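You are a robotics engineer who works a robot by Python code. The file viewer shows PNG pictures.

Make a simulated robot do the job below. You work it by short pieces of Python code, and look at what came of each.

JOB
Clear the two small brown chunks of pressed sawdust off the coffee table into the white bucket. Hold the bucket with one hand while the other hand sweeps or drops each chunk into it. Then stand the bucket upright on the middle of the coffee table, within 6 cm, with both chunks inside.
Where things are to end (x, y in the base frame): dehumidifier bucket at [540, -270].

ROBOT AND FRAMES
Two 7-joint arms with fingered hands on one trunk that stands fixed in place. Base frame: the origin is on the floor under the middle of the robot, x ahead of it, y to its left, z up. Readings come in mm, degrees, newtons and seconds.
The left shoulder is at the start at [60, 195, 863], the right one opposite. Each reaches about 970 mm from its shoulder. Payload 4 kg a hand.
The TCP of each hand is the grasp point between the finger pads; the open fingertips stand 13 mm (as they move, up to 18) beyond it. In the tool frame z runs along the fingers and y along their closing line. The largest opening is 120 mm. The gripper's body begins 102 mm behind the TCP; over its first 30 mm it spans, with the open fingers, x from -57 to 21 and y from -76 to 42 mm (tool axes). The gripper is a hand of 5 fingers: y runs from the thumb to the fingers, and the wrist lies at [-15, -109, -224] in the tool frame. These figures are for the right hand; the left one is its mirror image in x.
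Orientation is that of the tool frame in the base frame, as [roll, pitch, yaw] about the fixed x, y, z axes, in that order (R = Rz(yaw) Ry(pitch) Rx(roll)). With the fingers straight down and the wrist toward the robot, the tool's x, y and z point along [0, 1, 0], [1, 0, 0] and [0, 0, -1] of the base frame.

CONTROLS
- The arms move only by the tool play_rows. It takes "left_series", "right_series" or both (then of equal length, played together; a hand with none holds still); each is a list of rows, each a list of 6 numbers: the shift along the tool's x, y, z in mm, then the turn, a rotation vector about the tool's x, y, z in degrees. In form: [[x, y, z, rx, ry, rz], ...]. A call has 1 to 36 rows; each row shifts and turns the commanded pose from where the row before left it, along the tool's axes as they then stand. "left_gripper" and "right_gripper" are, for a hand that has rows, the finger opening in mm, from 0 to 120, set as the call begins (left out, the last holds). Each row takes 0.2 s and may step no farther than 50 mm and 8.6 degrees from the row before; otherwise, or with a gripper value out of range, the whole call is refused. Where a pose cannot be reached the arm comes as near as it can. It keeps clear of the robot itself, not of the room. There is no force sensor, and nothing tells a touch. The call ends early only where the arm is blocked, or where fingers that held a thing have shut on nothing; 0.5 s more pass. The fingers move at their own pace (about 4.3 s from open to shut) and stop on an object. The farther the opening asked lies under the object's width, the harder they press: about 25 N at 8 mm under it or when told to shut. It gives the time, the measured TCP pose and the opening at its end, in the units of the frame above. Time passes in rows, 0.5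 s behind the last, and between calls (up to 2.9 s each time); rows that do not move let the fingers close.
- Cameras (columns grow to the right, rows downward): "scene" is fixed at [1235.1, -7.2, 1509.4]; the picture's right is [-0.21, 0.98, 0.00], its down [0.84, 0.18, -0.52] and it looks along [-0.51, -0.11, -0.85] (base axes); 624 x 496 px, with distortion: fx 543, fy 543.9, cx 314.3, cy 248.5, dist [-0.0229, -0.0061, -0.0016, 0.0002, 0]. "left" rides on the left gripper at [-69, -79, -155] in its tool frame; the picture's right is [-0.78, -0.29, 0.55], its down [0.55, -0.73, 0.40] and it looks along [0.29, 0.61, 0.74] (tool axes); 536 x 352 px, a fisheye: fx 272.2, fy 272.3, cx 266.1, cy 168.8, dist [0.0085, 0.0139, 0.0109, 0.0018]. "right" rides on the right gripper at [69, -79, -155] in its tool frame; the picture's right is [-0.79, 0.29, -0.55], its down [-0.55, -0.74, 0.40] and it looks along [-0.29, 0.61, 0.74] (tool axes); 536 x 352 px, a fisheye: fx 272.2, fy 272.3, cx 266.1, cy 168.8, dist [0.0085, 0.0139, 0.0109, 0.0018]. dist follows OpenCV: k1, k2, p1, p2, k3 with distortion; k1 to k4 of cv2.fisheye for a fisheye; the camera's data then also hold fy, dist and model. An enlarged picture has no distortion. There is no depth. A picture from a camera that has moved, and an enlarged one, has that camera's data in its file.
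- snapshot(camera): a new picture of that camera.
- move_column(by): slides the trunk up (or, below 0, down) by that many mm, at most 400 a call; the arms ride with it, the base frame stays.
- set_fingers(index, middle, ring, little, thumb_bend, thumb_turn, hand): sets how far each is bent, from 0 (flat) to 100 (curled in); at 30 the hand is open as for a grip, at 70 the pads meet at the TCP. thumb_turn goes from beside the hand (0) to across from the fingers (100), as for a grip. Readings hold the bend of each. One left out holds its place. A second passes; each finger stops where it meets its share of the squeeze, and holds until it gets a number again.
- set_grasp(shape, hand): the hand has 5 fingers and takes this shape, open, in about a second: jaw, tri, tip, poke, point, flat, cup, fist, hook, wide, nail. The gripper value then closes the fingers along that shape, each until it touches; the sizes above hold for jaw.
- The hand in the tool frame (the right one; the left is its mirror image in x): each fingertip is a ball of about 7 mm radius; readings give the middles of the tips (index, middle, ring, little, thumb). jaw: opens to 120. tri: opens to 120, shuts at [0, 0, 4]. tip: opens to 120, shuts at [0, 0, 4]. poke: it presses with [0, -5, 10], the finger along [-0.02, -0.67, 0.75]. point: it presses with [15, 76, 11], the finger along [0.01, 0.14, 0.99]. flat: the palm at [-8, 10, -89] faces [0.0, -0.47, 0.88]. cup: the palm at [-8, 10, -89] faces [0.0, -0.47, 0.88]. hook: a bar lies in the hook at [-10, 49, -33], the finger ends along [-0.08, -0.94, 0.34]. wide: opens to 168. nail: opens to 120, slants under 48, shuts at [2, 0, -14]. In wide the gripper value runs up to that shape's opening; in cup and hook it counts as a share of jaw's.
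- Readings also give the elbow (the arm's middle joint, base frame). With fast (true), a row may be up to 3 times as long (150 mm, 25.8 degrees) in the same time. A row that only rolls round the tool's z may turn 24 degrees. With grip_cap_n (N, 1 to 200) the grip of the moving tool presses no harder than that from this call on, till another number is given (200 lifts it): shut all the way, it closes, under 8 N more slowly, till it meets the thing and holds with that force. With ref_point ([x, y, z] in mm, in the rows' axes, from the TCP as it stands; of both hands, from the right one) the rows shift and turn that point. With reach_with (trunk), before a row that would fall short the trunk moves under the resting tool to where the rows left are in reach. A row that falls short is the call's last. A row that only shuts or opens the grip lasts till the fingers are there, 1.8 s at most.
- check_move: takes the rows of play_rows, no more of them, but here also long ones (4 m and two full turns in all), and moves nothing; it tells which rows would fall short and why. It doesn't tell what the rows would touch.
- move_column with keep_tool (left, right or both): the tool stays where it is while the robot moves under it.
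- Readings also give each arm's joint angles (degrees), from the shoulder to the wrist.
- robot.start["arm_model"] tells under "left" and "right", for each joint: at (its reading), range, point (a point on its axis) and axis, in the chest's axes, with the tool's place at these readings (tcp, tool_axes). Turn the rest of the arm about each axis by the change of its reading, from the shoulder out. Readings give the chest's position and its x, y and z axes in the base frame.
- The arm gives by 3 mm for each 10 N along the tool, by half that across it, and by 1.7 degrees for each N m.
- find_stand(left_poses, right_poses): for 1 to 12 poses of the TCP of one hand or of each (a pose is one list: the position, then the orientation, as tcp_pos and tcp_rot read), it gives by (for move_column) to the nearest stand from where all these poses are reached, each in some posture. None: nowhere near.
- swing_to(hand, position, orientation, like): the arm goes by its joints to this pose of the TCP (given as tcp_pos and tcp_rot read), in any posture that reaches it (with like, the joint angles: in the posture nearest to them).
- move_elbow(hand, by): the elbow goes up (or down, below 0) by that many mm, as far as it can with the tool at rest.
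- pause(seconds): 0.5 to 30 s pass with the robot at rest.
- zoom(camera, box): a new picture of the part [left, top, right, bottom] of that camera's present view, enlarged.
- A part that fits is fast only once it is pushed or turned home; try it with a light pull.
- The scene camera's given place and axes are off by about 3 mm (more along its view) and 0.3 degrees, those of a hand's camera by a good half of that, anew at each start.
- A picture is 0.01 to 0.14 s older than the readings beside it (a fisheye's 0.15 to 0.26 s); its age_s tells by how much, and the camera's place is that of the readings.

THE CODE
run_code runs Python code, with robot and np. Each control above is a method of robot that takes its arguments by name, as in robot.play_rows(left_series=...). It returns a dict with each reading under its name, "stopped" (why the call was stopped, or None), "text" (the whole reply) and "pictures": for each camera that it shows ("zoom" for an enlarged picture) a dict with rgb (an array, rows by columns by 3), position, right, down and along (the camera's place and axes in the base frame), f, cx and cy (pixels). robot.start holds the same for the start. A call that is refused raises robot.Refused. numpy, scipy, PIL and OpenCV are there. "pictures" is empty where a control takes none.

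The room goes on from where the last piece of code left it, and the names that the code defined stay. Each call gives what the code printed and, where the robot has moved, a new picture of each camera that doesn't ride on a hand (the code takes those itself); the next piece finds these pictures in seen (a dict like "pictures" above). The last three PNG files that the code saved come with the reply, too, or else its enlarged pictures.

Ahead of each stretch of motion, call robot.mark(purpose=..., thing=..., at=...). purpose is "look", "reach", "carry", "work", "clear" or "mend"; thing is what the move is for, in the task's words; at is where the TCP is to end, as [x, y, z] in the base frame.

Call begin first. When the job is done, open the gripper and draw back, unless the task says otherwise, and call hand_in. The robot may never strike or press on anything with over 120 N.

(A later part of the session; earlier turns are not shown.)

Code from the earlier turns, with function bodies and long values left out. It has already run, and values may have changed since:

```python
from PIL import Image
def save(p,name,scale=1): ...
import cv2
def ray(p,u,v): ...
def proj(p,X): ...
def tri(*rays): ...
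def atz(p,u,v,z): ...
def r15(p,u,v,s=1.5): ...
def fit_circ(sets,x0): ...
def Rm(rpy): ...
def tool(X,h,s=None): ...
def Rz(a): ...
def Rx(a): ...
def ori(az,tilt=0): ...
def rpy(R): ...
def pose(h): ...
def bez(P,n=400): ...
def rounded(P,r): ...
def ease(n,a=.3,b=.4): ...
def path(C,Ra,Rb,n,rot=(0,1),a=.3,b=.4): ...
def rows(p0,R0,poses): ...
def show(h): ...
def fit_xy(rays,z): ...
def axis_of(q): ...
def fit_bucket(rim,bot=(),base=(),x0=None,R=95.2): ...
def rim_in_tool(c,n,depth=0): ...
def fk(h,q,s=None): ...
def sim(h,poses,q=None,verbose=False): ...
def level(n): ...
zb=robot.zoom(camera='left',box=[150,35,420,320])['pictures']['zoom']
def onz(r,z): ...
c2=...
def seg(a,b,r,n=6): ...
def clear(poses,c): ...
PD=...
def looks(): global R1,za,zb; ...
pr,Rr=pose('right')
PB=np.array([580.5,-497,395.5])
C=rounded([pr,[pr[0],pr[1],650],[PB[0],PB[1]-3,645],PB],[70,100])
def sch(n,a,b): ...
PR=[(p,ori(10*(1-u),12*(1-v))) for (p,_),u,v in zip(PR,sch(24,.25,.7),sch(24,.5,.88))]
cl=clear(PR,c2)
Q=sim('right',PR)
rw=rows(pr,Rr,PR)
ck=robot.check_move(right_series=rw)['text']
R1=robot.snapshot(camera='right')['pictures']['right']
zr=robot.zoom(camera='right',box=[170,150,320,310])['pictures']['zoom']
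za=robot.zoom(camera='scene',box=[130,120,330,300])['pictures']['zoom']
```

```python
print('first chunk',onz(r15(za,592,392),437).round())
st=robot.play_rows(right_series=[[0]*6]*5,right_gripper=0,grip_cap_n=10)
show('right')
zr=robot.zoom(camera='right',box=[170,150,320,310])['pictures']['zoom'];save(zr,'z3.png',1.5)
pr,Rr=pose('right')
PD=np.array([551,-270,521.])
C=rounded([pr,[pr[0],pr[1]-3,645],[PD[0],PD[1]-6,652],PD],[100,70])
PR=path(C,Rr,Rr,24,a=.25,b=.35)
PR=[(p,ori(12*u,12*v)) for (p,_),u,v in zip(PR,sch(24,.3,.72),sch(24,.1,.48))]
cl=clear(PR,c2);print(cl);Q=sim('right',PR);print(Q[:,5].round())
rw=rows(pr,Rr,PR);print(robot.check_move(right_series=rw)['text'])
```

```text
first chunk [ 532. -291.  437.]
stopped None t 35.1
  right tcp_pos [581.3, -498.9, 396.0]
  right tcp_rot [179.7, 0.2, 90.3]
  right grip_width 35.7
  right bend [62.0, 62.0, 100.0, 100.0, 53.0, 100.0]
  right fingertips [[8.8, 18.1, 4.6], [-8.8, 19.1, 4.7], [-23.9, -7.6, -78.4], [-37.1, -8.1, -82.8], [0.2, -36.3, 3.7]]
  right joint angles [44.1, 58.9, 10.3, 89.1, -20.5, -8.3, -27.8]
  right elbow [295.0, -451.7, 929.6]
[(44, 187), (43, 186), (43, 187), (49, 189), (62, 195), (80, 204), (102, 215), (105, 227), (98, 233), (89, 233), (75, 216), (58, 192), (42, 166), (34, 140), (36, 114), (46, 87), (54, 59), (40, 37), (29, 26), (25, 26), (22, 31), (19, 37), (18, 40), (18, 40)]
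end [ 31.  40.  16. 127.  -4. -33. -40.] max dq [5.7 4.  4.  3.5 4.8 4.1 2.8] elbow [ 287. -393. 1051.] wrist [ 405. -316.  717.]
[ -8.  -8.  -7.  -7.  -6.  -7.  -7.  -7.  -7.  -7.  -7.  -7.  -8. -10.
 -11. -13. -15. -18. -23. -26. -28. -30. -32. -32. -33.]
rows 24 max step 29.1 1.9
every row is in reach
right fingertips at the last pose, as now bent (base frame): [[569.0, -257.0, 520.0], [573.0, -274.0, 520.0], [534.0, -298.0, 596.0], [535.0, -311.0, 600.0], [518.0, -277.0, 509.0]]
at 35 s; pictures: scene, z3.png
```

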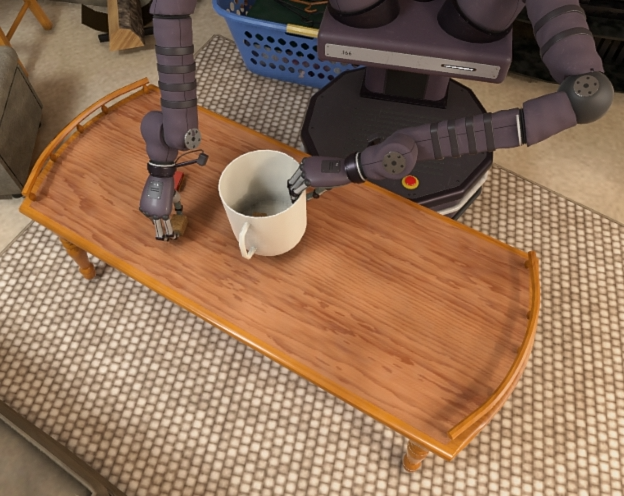

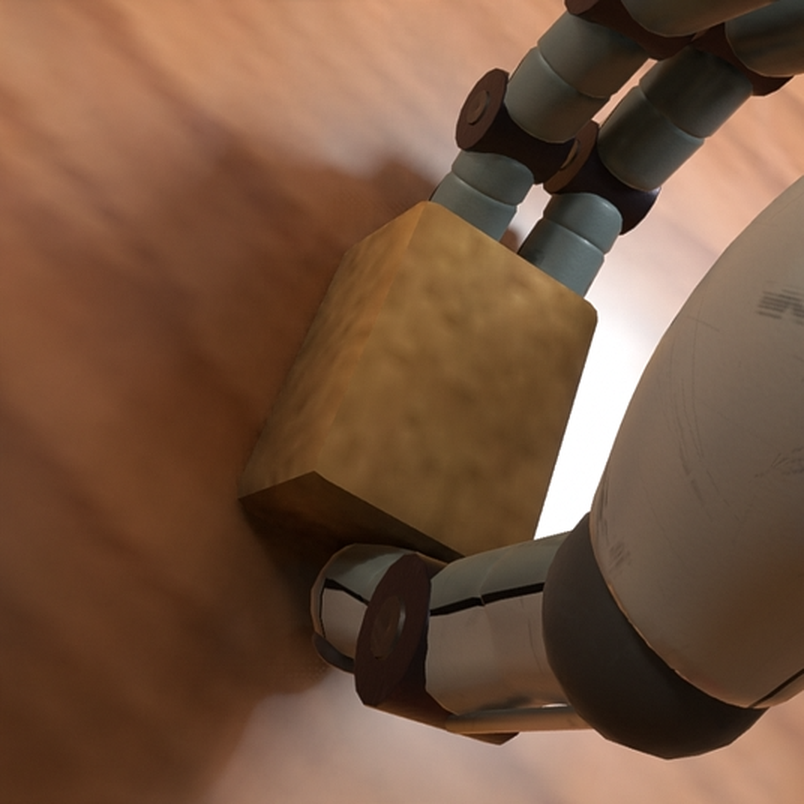

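```python
robot.mark(purpose='carry',thing='second brown chunk of pressed sawdust',at=[float(x) for x in PD.round()])
st=robot.play_rows(right_series=rw)
show('right');show('left');looks()
```

```text
stopped None t 40.4
  right tcp_pos [551.6, -269.7, 520.3]
  right tcp_rot [168.3, -0.1, 101.8]
  right grip_width 35.2
  right bend [61.0, 62.0, 100.0, 100.0, 54.0, 100.0]
  right fingertips [[8.5, 18.1, 4.4], [-8.8, 19.1, 4.7], [-23.9, -6.0, -77.9], [-37.6, -7.5, -84.0], [-0.1, -35.6, 4.3]]
  right joint angles [31.4, 41.1, 17.0, 126.2, -2.5, -32.6, -41.2]
  right elbow [285.5, -395.4, 1048.1]
stopped None t 40.4
  left tcp_pos [514.8, -193.4, 522.7]
  left tcp_rot [153.6, -2.8, 7.3]
  left grip_width 0.1
  left bend [72.0, 73.0, 72.0, 70.0, 62.0, 100.0]
  left fingertips [[-4.7, -3.8, 2.8], [11.6, -2.6, 2.9], [26.9, -0.9, -0.3], [41.0, 8.6, -15.2], [-1.2, -17.2, 2.9]]
  left joint angles [31.0, 90.8, 46.2, 107.9, -140.0, 6.4, 28.6]
  left elbow [376.2, 333.0, 777.8]
at 40 s; pictures: scene, z1.png, z2.png, r.png
```

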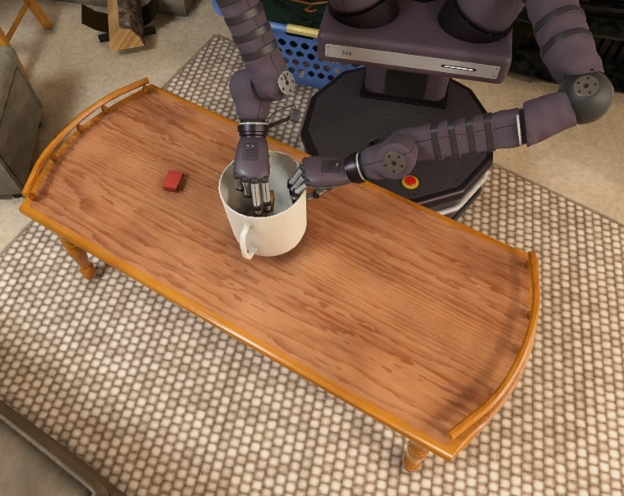

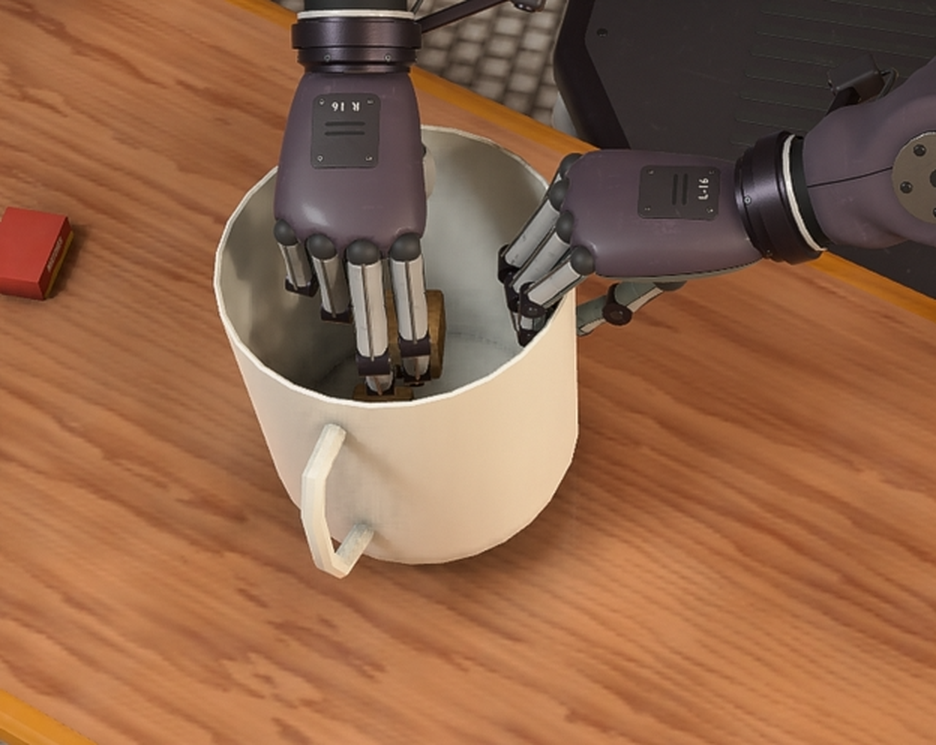

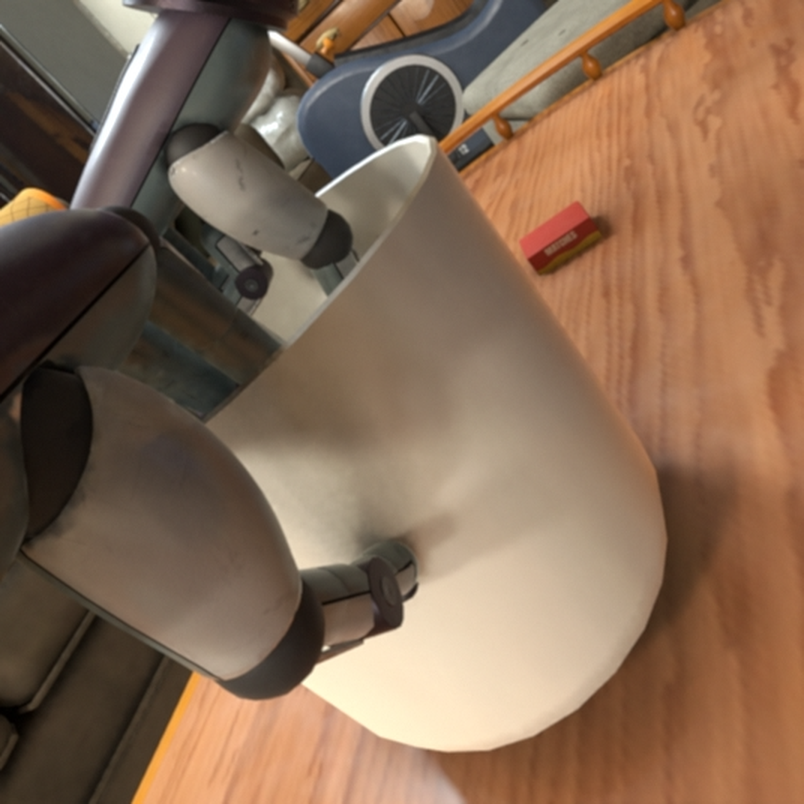

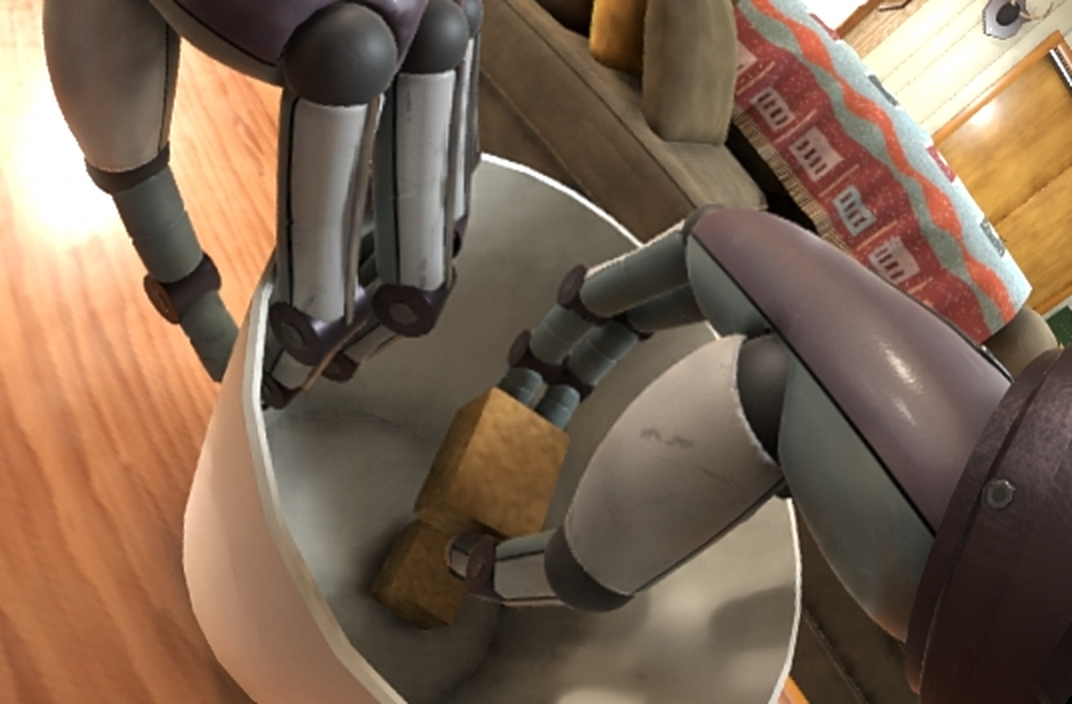

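```python
PF=np.array([510,-410,720.])
robot.mark(purpose='clear',thing='second brown chunk of pressed sawdust',at=[float(x) for x in PF])
st=robot.play_rows(right_series=[[0]*6],right_gripper=64)
print(st['stopped'],st['right_grip_width'])
assert st['right_grip_width']>58
pr,Rr=pose('right')
C=rounded([pr,[pr[0]-2,pr[1]-8,670],PF],[70])
PR=path(C,Rr,ori(0,8),14,rot=(.4,1),a=.35,b=.35)
cl=clear(PR,c2);print(cl);Q=sim('right',PR);print(Q[:,5].round())
rw=rows(pr,Rr,PR);ck=robot.check_move(right_series=rw)['text'];assert ck.startswith('every') and np.min(cl)>15,ck
st=robot.play_rows(right_series=rw)
show('right');show('left')
za=robot.zoom(camera='scene',box=[190,120,370,300])['pictures']['zoom'];save(za,'z1.png',1.5)
zb=robot.zoom(camera='left',box=[150,35,420,320])['pictures']['zoom'];save(zb,'z2.png',1.5)
R1=robot.snapshot(camera='right')['pictures']['right']
u,v=proj(R1,[540,-270,540])[0];print(u,v)
zc=robot.zoom(camera='right',box=[int(max(0,u-100)),int(v-100),int(u+100),int(min(352,v+100))])['pictures']['zoom'];save(zc,'z3.png',1.5)
```

```text
None 65.2
[(17, 39), (20, 35), (24, 28), (29, 26), (40, 34), (58, 50), (69, 71), (74, 95), (78, 120), (84, 146), (93, 169), (104, 187), (111, 199), (114, 203)]
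end [ 46.   5.  25. 127.  -4.  -0. -27.] max dq [6.1 4.4 3.9 0.9 3.1 3.9 2.9] elbow [ 120. -349. 1176.] wrist [ 371. -425.  926.]
[-33. -32. -30. -28. -26. -22. -19. -15. -11.  -8.  -6.  -4.  -2.  -1.
  -0.]
rows 14 max step 26.9 1.9
stopped None t 45.9
  right tcp_pos [508.3, -408.9, 719.5]
  right tcp_rot [172.0, 0.1, 89.8]
  right grip_width 65.1
  right bend [49.0, 48.0, 95.0, 96.0, 48.0, 100.0]
  right fingertips [[8.9, 39.6, 4.7], [-8.0, 38.2, 4.6], [-24.1, -10.2, -65.9], [-36.5, -10.3, -74.1], [0.1, -39.5, 3.3]]
  right joint angles [42.5, 5.7, 21.5, 127.9, -4.7, -1.7, -25.7]
  right elbow [123.5, -347.2, 1176.7]
stopped None t 45.9
  left tcp_pos [514.8, -193.4, 522.6]
  left tcp_rot [153.6, -2.8, 7.3]
  left grip_width 0.1
  left bend [72.0, 73.0, 72.0, 70.0, 62.0, 100.0]
  left fingertips [[-4.7, -3.8, 2.8], [11.6, -2.6, 2.9], [26.9, -0.9, -0.3], [42.6, 9.5, -13.8], [-1.2, -17.2, 2.9]]
  left joint angles [30.9, 90.8, 46.1, 107.8, -140.0, 6.4, 28.6]
  left elbow [376.2, 333.0, 777.8]
88.93715982289632 197.08026621884176
at 46 s; pictures: scene, z1.png, z2.png, z3.png
```

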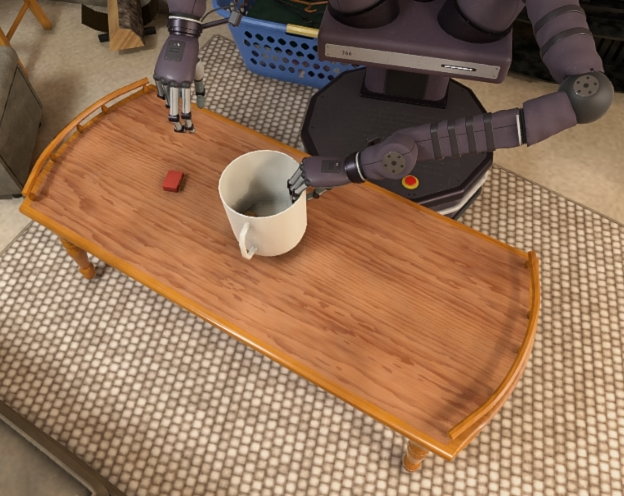

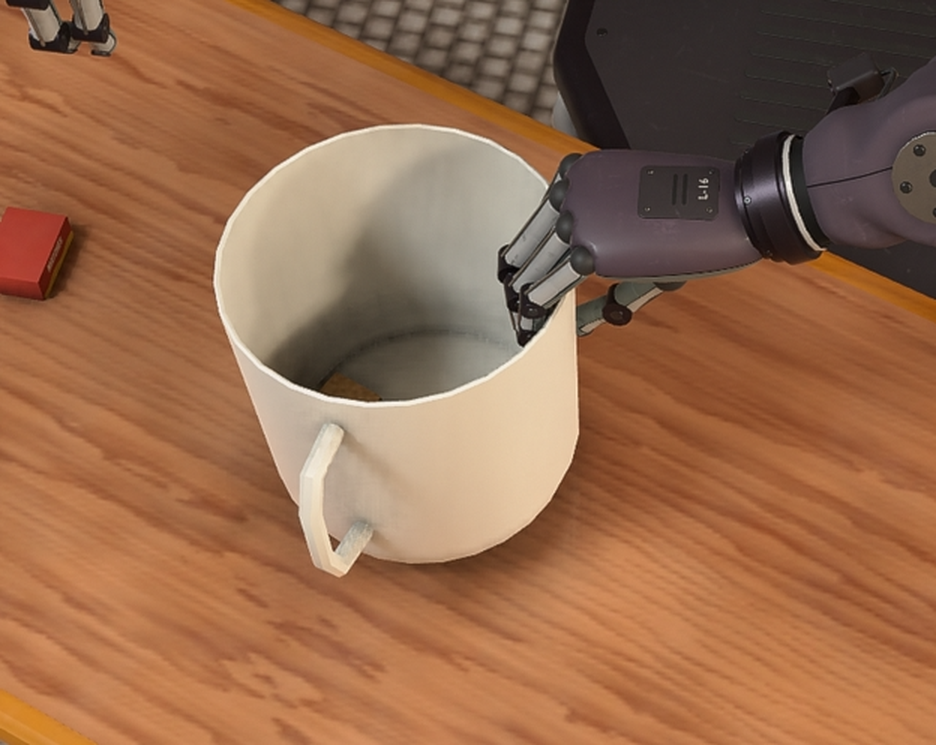

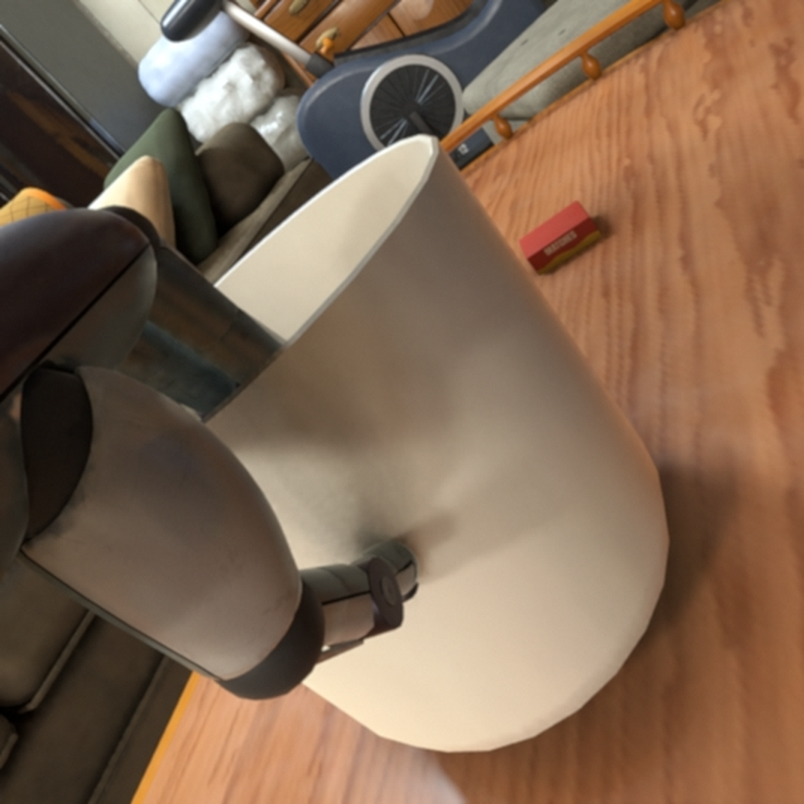

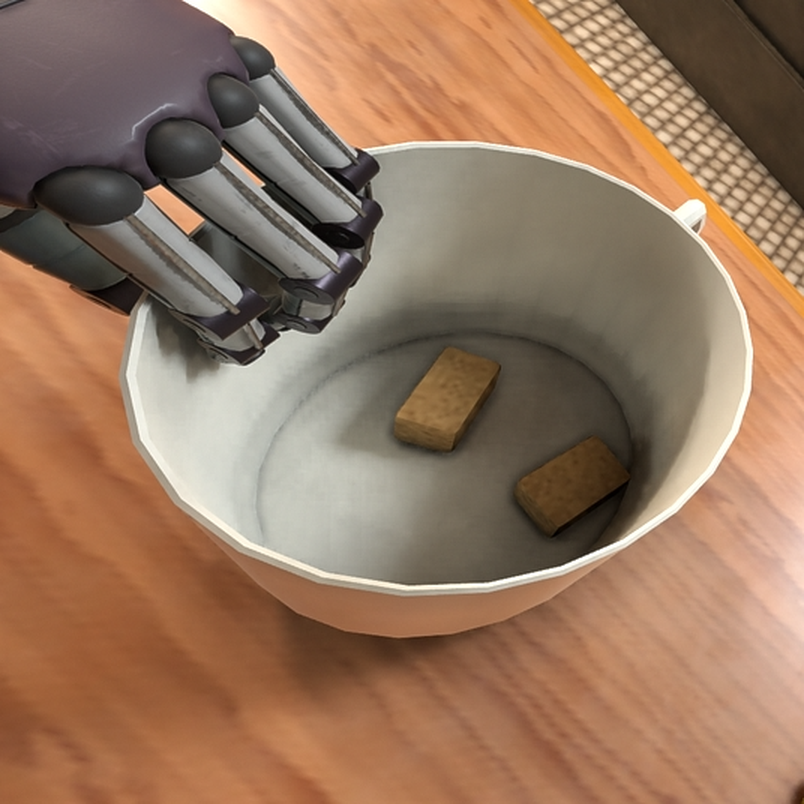

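```python
rim_a=[(408,124),(457,128),(500,146),(535,170),(562,305),(533,343),(495,374),(440,398),(381,406),(326,400),(276,379),(238,346),(217,305),(215,259),(228,218),(256,180),(295,151),(345,131)]
rim_c=[(410,142),(470,141),(540,151),(598,168),(660,203),(704,242),(738,295),(754,350),(749,405),(728,455),(686,504),(630,545),(560,574),(490,592),(410,595),(325,584),(245,553),(180,505),(135,440),(120,375),(131,312)]
bot_c=[(257,510),(265,455),(295,405),(350,364),(420,338),(480,332),(550,346),(600,380),(628,425)]
rim_b=[(215,283),(260,242),(310,199),(360,162),(400,139),(420,134),(438,140),(438,160),(421,197),(385,248),(340,300),(295,342),(250,385),(208,422)]
c3,n3=fit_bucket([r15(za,*a) for a in rim_a]+[r15(zc,*a) for a in rim_c],[r15(zc,*a) for a in bot_c],x0=[540,-270,580,0.01,-0.01])
c3,n3=fit_bucket([r15(za,*a) for a in rim_a]+[r15(zb,*a) for a in rim_b]+[r15(zc,*a) for a in rim_c],[r15(zc,*a) for a in bot_c],x0=[540,-270,580,0.01,-0.01])
p0,Rl=pose('left');cT=Rl.T@(c3-p0)
RE=level(n3)@Rl;PE=np.array([540,-270,551.5])-RE@cT;print(PE,rpy(RE))
PL=path(np.array([p0,PE]),Rl,RE,7,rot=(0,.7),a=.3,b=.7);sim('left',PL)
rw=rows(p0,Rl,PL);print(robot.check_move(left_series=rw)['text'])
```

```text
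rim c [ 538.5 -272.2  574.2] base c [ 539.1 -264.4  397.4] axis [-0.003 -0.044  0.999] tilt 2.5 rms 0.48
rim c [ 538.5 -271.9  575.1] base c [ 538.8 -265.3  398.3] axis [-0.002 -0.037  0.999] tilt 2.1 rms 0.77
[ 516.21202515 -193.52548776  496.1416893 ] [151.51498241  -2.43366662   7.39520554]
end [  33.   95.   45.  105. -141.    4.   27.] max dq [0.5 1.  0.2 0.7 0.4 0.7 0.6] elbow [370. 331. 754.] wrist [499.   8. 642.]
rows 7 max step 5.9 0.6
every row is in reach
left fingertips at the last pose, as now bent (base frame): [[511.0, -193.0, 491.0], [527.0, -191.0, 492.0], [543.0, -190.0, 496.0], [557.0, -190.0, 514.0], [514.0, -181.0, 485.0]]
at 46 s; pictures: scene
```

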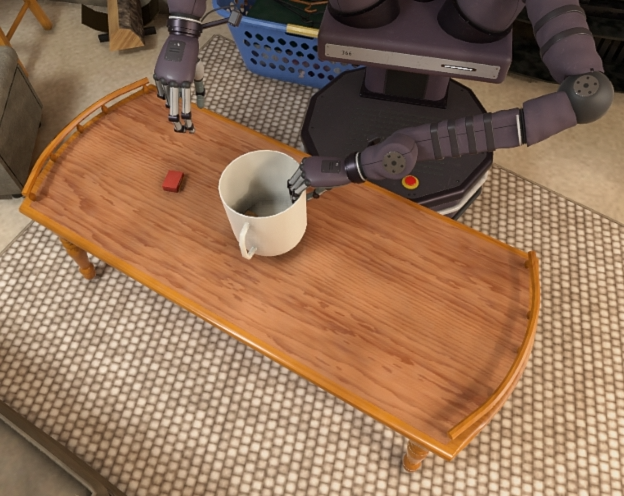

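```python
PE[2]=495.3
PL=path(np.array([p0,PE]),Rl,RE,7,rot=(0,.7),a=.3,b=.7)
robot.mark(purpose='carry',thing='white bucket',at=[float(x) for x in PE.round()])
st=robot.play_rows(left_series=rows(p0,Rl,PL))
show('left')
def looks2():
    global za,zb,zc
    za=robot.zoom(camera='scene',box=[190,120,370,300])['pictures']['zoom']
    zb=robot.zoom(camera='left',box=[150,35,420,320])['pictures']['zoom']
    zc=robot.zoom(camera='right',box=[0,97,189,297])['pictures']['zoom']
    th=np.radians(np.arange(0,360,10))
    for p,nm in((za,'z1.png'),(zb,'z2.png'),(zc,'z3.png')):
        im=cv2.resize(p['rgb'],None,fx=1.5,fy=1.5,interpolation=cv2.INTER_CUBIC)
        for u,v in proj(p,np.stack([540+95.2*np.cos(th),-270+95.2*np.sin(th),552+0*th],1)):
            if abs(u)<3000 and abs(v)<3000: cv2.circle(im,(int((u+.5)*1.5),int((v+.5)*1.5)),2,(0,0,255),-1)
        Image.fromarray(im).save(nm)
looks2()
```

```text
rows 7 max step 6.1 0.6
stopped None t 47.8
  left tcp_pos [516.0, -194.3, 495.1]
  left tcp_rot [151.6, -2.5, 7.4]
  left grip_width 0.1
  left bend [72.0, 73.0, 72.0, 70.0, 62.0, 100.0]
  left fingertips [[-4.7, -3.8, 2.8], [11.6, -2.6, 2.9], [26.9, -0.9, -0.3], [42.6, 9.5, -13.8], [-1.2, -17.2, 2.9]]
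  left joint angles [32.6, 95.2, 45.1, 104.5, -141.2, 3.7, 25.5]
  left elbow [366.9, 329.5, 751.0]
at 48 s; pictures: scene, z1.png, z2.png, z3.png
```

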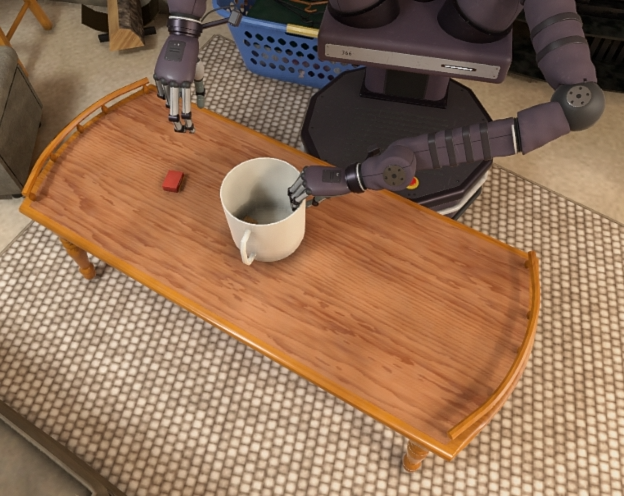

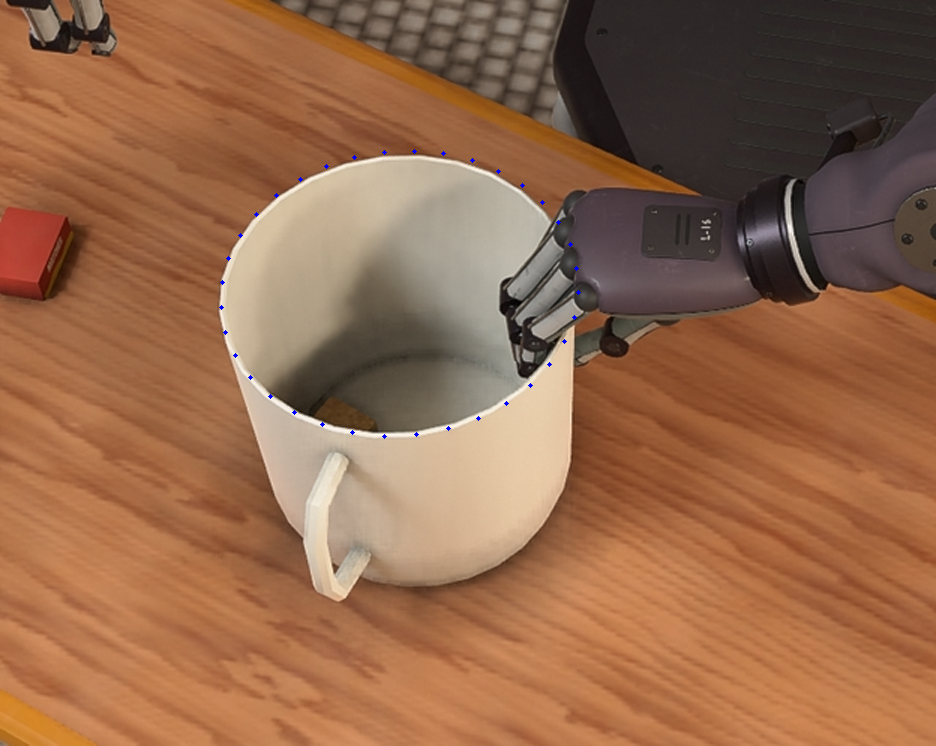

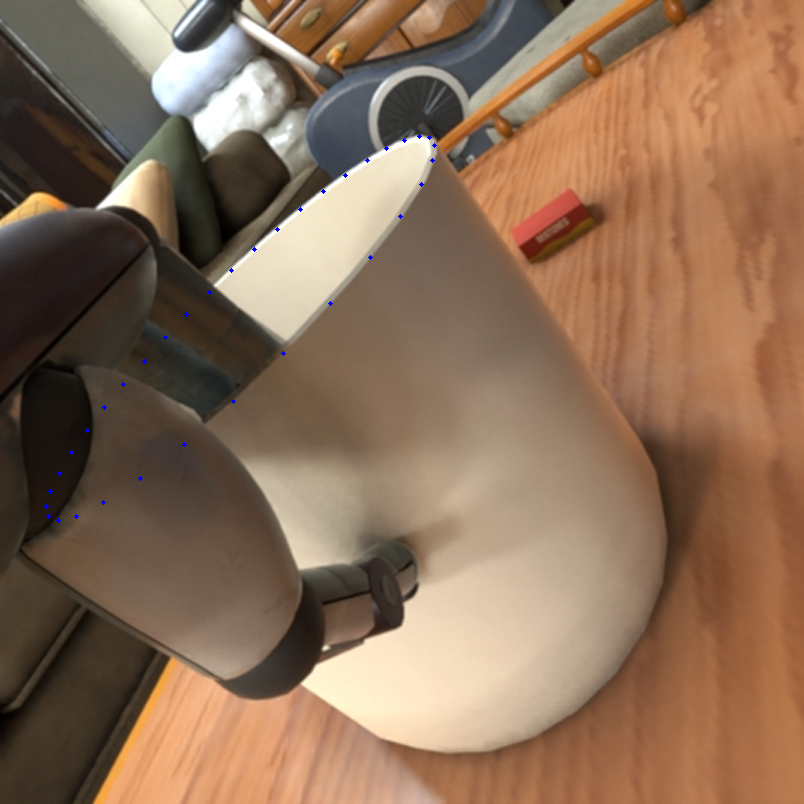

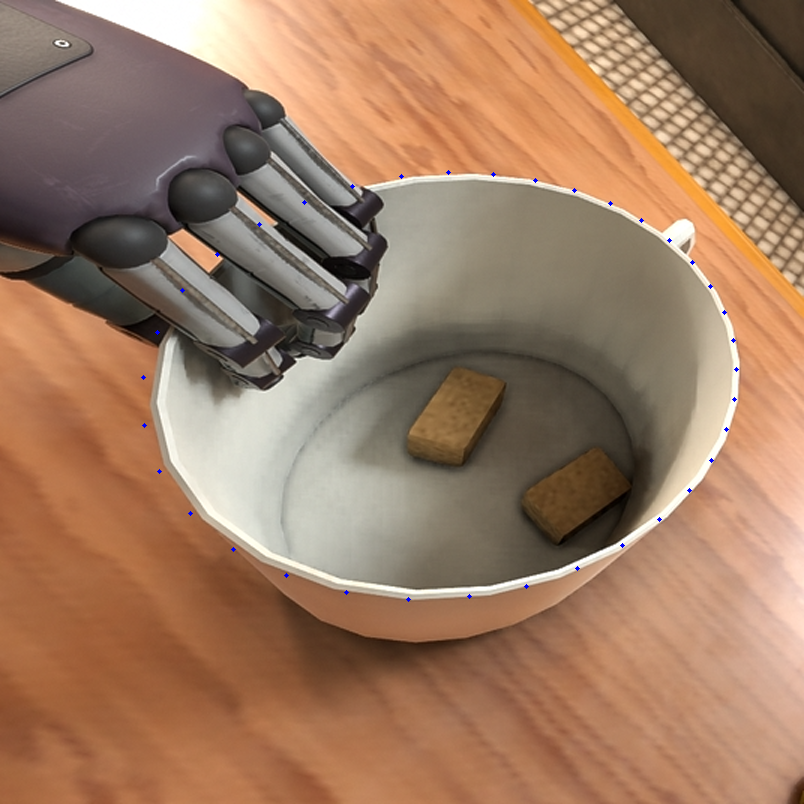

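```python
PF=np.array([510,-110,700.])
robot.mark(purpose='clear',thing='white bucket',at=[float(x) for x in PF])
st=robot.play_rows(left_series=[[0]*6],left_gripper=66)
show('left');looks2()
p0,Rl=pose('left')
C=rounded([p0,p0+[-3,12,135],PF],[45])
PL=path(C,Rl,Rz(6)@Rl@Rx(5),14,rot=(.5,1),a=.45,b=.35);sim('left',PL,verbose=True)
for p,R in PL:
    W=np.array(st['left_fingertips'])@R.T+p;print(p.round(),np.hypot(W[:,0]-540.5,W[:,1]+271).round(),W[:,2].round())
rw=rows(p0,Rl,PL);print(robot.check_move(left_series=rw)['text'])
```

```text
stopped None t 49.2
  left tcp_pos [515.9, -194.5, 494.9]
  left tcp_rot [151.3, -2.2, 7.3]
  left grip_width 66.8
  left bend [48.0, 48.0, 48.0, 48.0, 47.0, 100.0]
  left fingertips [[-6.0, 38.9, 4.5], [10.7, 39.8, 5.2], [28.0, 40.8, -0.1], [42.1, 43.1, -15.1], [0.2, -41.2, 3.3]]
  left joint angles [32.5, 95.1, 44.9, 104.3, -140.7, 3.1, 25.6]
  left elbow [366.9, 329.5, 751.0]
[[  32.   95.   45.  104. -141.    3.   26.]
 [  32.   94.   45.  105. -141.    4.   26.]
 [  32.   93.   46.  106. -140.    4.   27.]
 [  32.   92.   46.  108. -140.    4.   27.]
 [  32.   90.   47.  109. -139.    5.   28.]
 [  32.   87.   48.  111. -138.    5.   30.]
 [  31.   84.   49.  113. -136.    6.   31.]
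 [  31.   80.   50.  115. -135.    6.   33.]
 [  31.   77.   51.  117. -133.    6.   34.]
 [  32.   73.   53.  120. -132.    6.   36.]
 [  33.   69.   54.  122. -130.    6.   38.]
 [  34.   65.   54.  124. -129.    6.   39.]
 [  35.   61.   55.  126. -127.    6.   40.]
 [  35.   59.   55.  127. -126.    6.   41.]
 [  35.   58.   56.  127. -126.    6.   41.]]
end [  35.   58.   56.  127. -126.    6.   41.] max dq [1.1 4.2 1.2 2.4 1.6 0.6 1.7] elbow [332. 397. 967.] wrist [475.  76. 862.]
[ 516. -194.  498.] [ 48.  42.  45.  55. 115.] [512. 513. 519. 533. 475.]
[ 516. -193.  506.] [ 49.  43.  46.  56. 115.] [521. 521. 527. 542. 484.]
[ 515. -192.  520.] [ 50.  44.  47.  57. 117.] [534. 535. 541. 555. 497.]
[ 515. -191.  538.] [ 51.  46.  49.  58. 118.] [552. 553. 558. 573. 515.]
[ 514. -189.  559.] [ 53.  48.  50.  60. 120.] [573. 574. 579. 594. 536.]
[ 514. -187.  582.] [ 55.  50.  52.  62. 122.] [596. 596. 602. 617. 559.]
[ 513. -183.  605.] [ 59.  53.  56.  65. 126.] [619. 620. 625. 640. 582.]
[ 513. -175.  627.] [ 66.  61.  64.  73. 134.] [641. 641. 647. 662. 604.]
[ 512. -163.  647.] [ 77.  73.  76.  85. 146.] [660. 661. 667. 681. 625.]
[ 512. -148.  664.] [ 91.  89.  92. 100. 162.] [677. 677. 683. 698. 642.]
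[ 511. -132.  678.] [105. 104. 108. 116. 177.] [691. 691. 697. 712. 657.]
[ 510. -120.  690.] [116. 116. 120. 128. 190.] [702. 702. 708. 723. 670.]
[ 510. -113.  697.] [124. 124. 128. 136. 198.] [709. 709. 715. 730. 678.]
[ 510. -110.  700.] [126. 126. 131. 139. 200.] [711. 712. 718. 733. 680.]
rows 14 max step 23.4 1.5
every row is in reach
left fingertips at the last pose, as now bent (base frame): [[512.0, -148.0, 710.0], [529.0, -145.0, 712.0], [545.0, -140.0, 717.0], [557.0, -133.0, 732.0], [503.0, -74.0, 680.0]]
at 49 s; pictures: scene, z1.png, z2.png, z3.png
```

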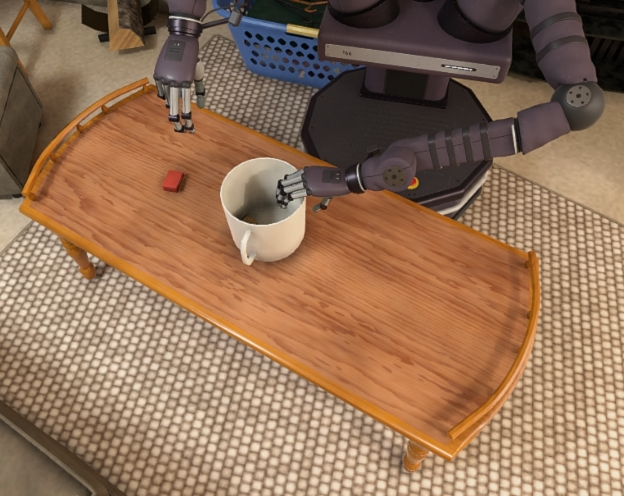

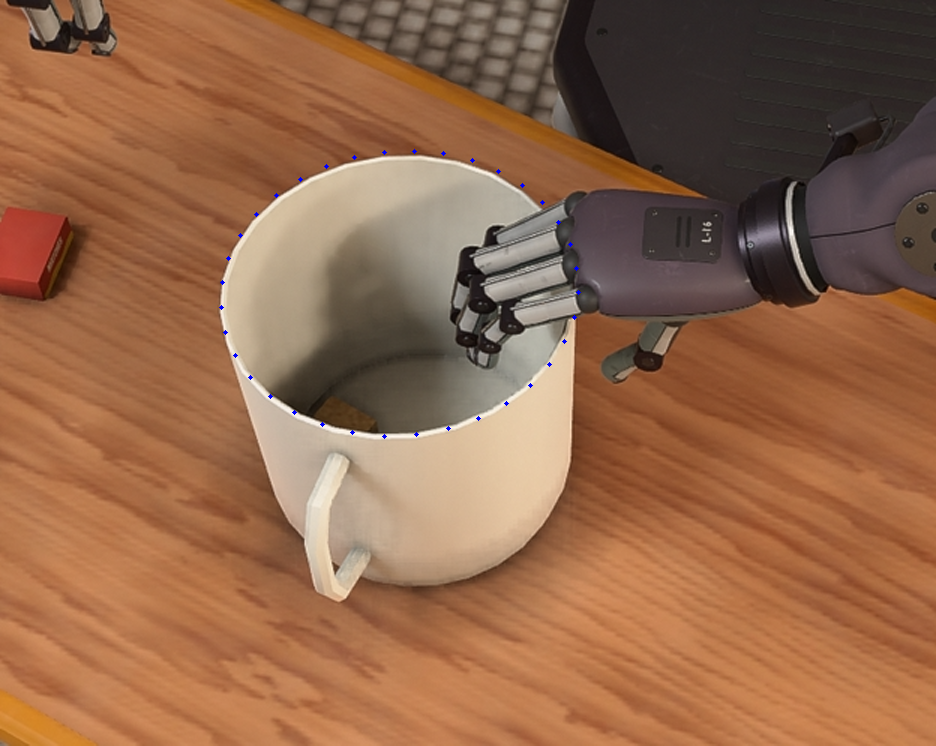

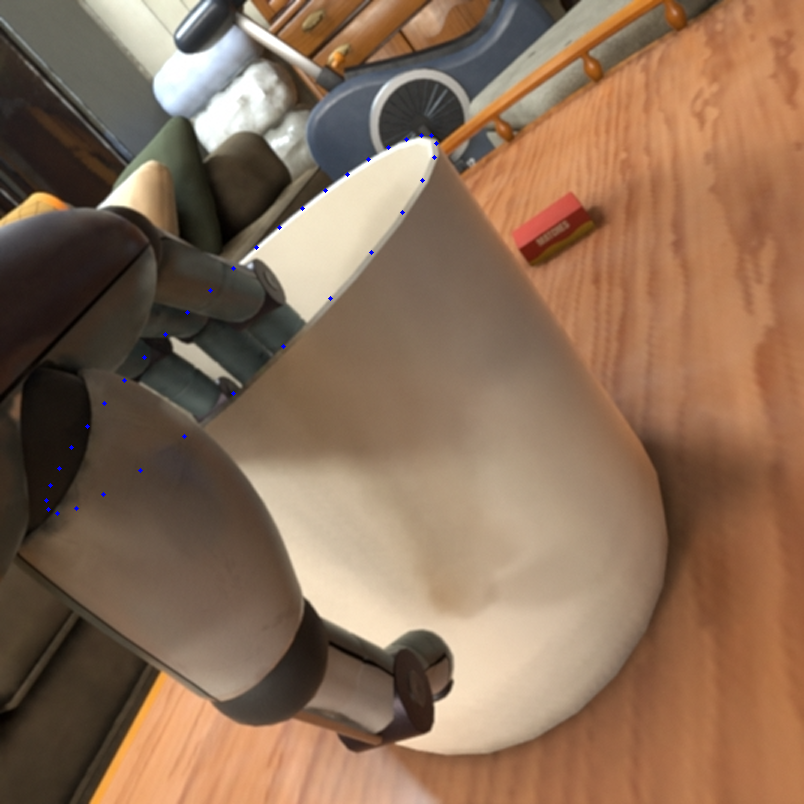

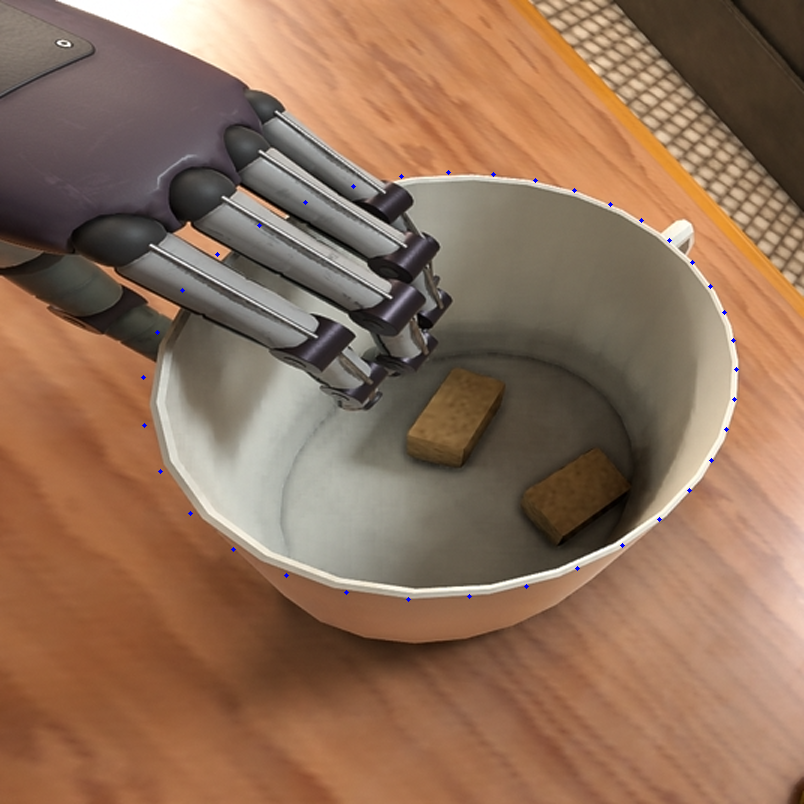

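```python
st=robot.play_rows(left_series=rw,left_gripper=110)
show('left');looks2()
m=robot.zoom(camera='scene',box=[140,160,245,245])['pictures']['zoom'];save(m,'z2.png',1.5)
```

```text
stopped None t 53.2
  left tcp_pos [510.6, -108.0, 700.1]
  left tcp_rot [156.4, -2.0, 12.9]
  left grip_width 108.1
  left bend [33.0, 34.0, 33.0, 35.0, 34.0, 98.0]
  left fingertips [[-5.7, 62.2, 4.8], [11.0, 62.8, 5.3], [28.9, 63.0, -0.1], [42.2, 59.6, -13.7], [-0.1, -63.4, 2.6]]
  left joint angles [35.2, 58.1, 54.9, 127.0, -125.6, 5.3, 40.6]
  left elbow [330.2, 395.4, 969.2]
at 53 s; pictures: scene, z1.png, z3.png, z2.png
```

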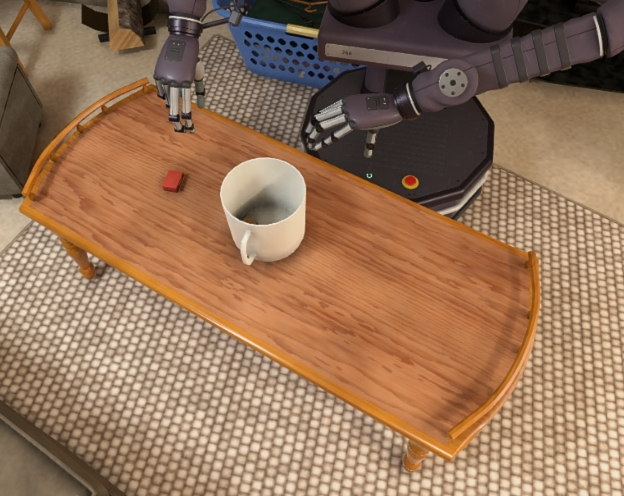

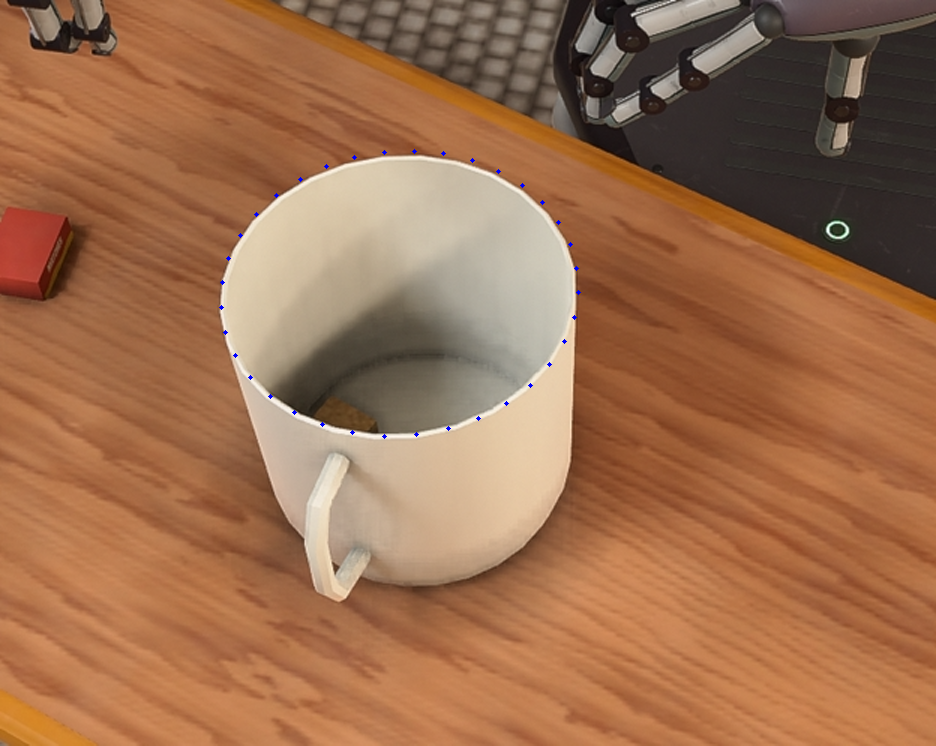

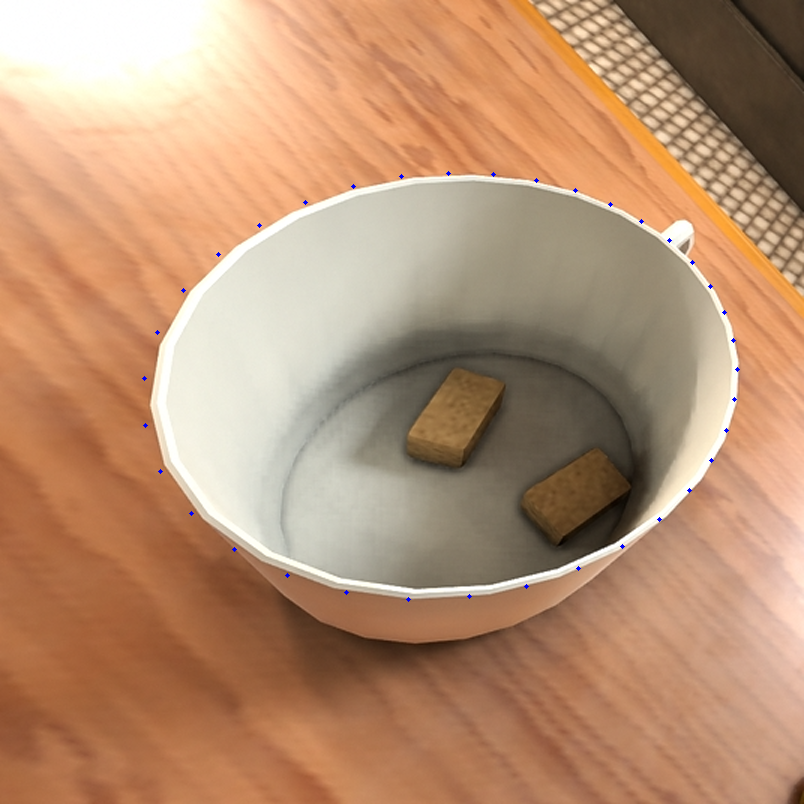

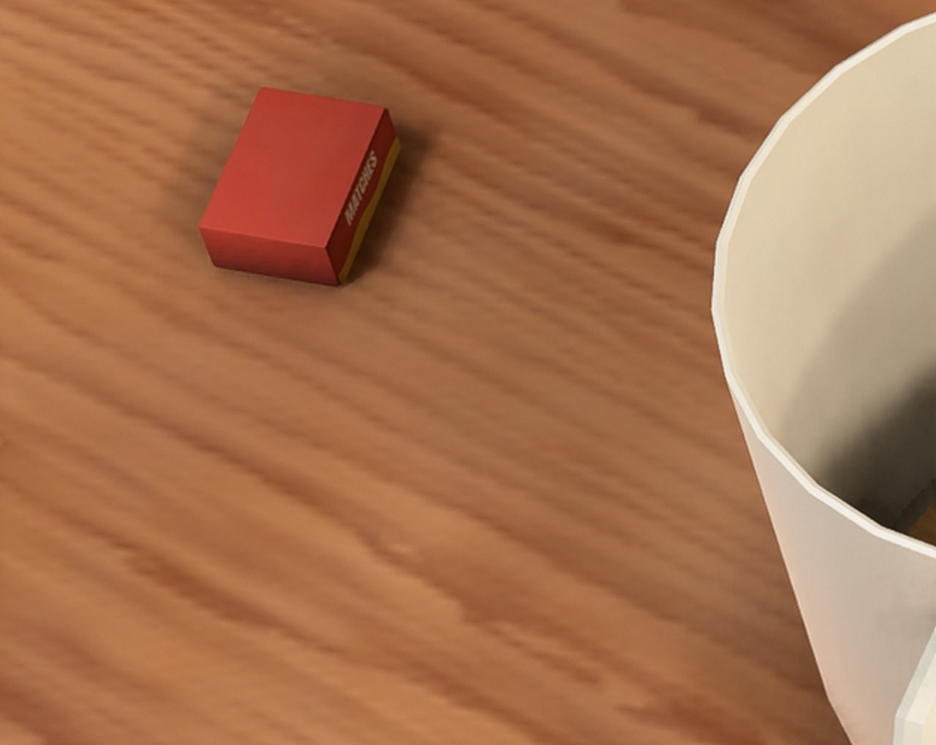

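Request:
hand_in()

```text
Handed in.
```

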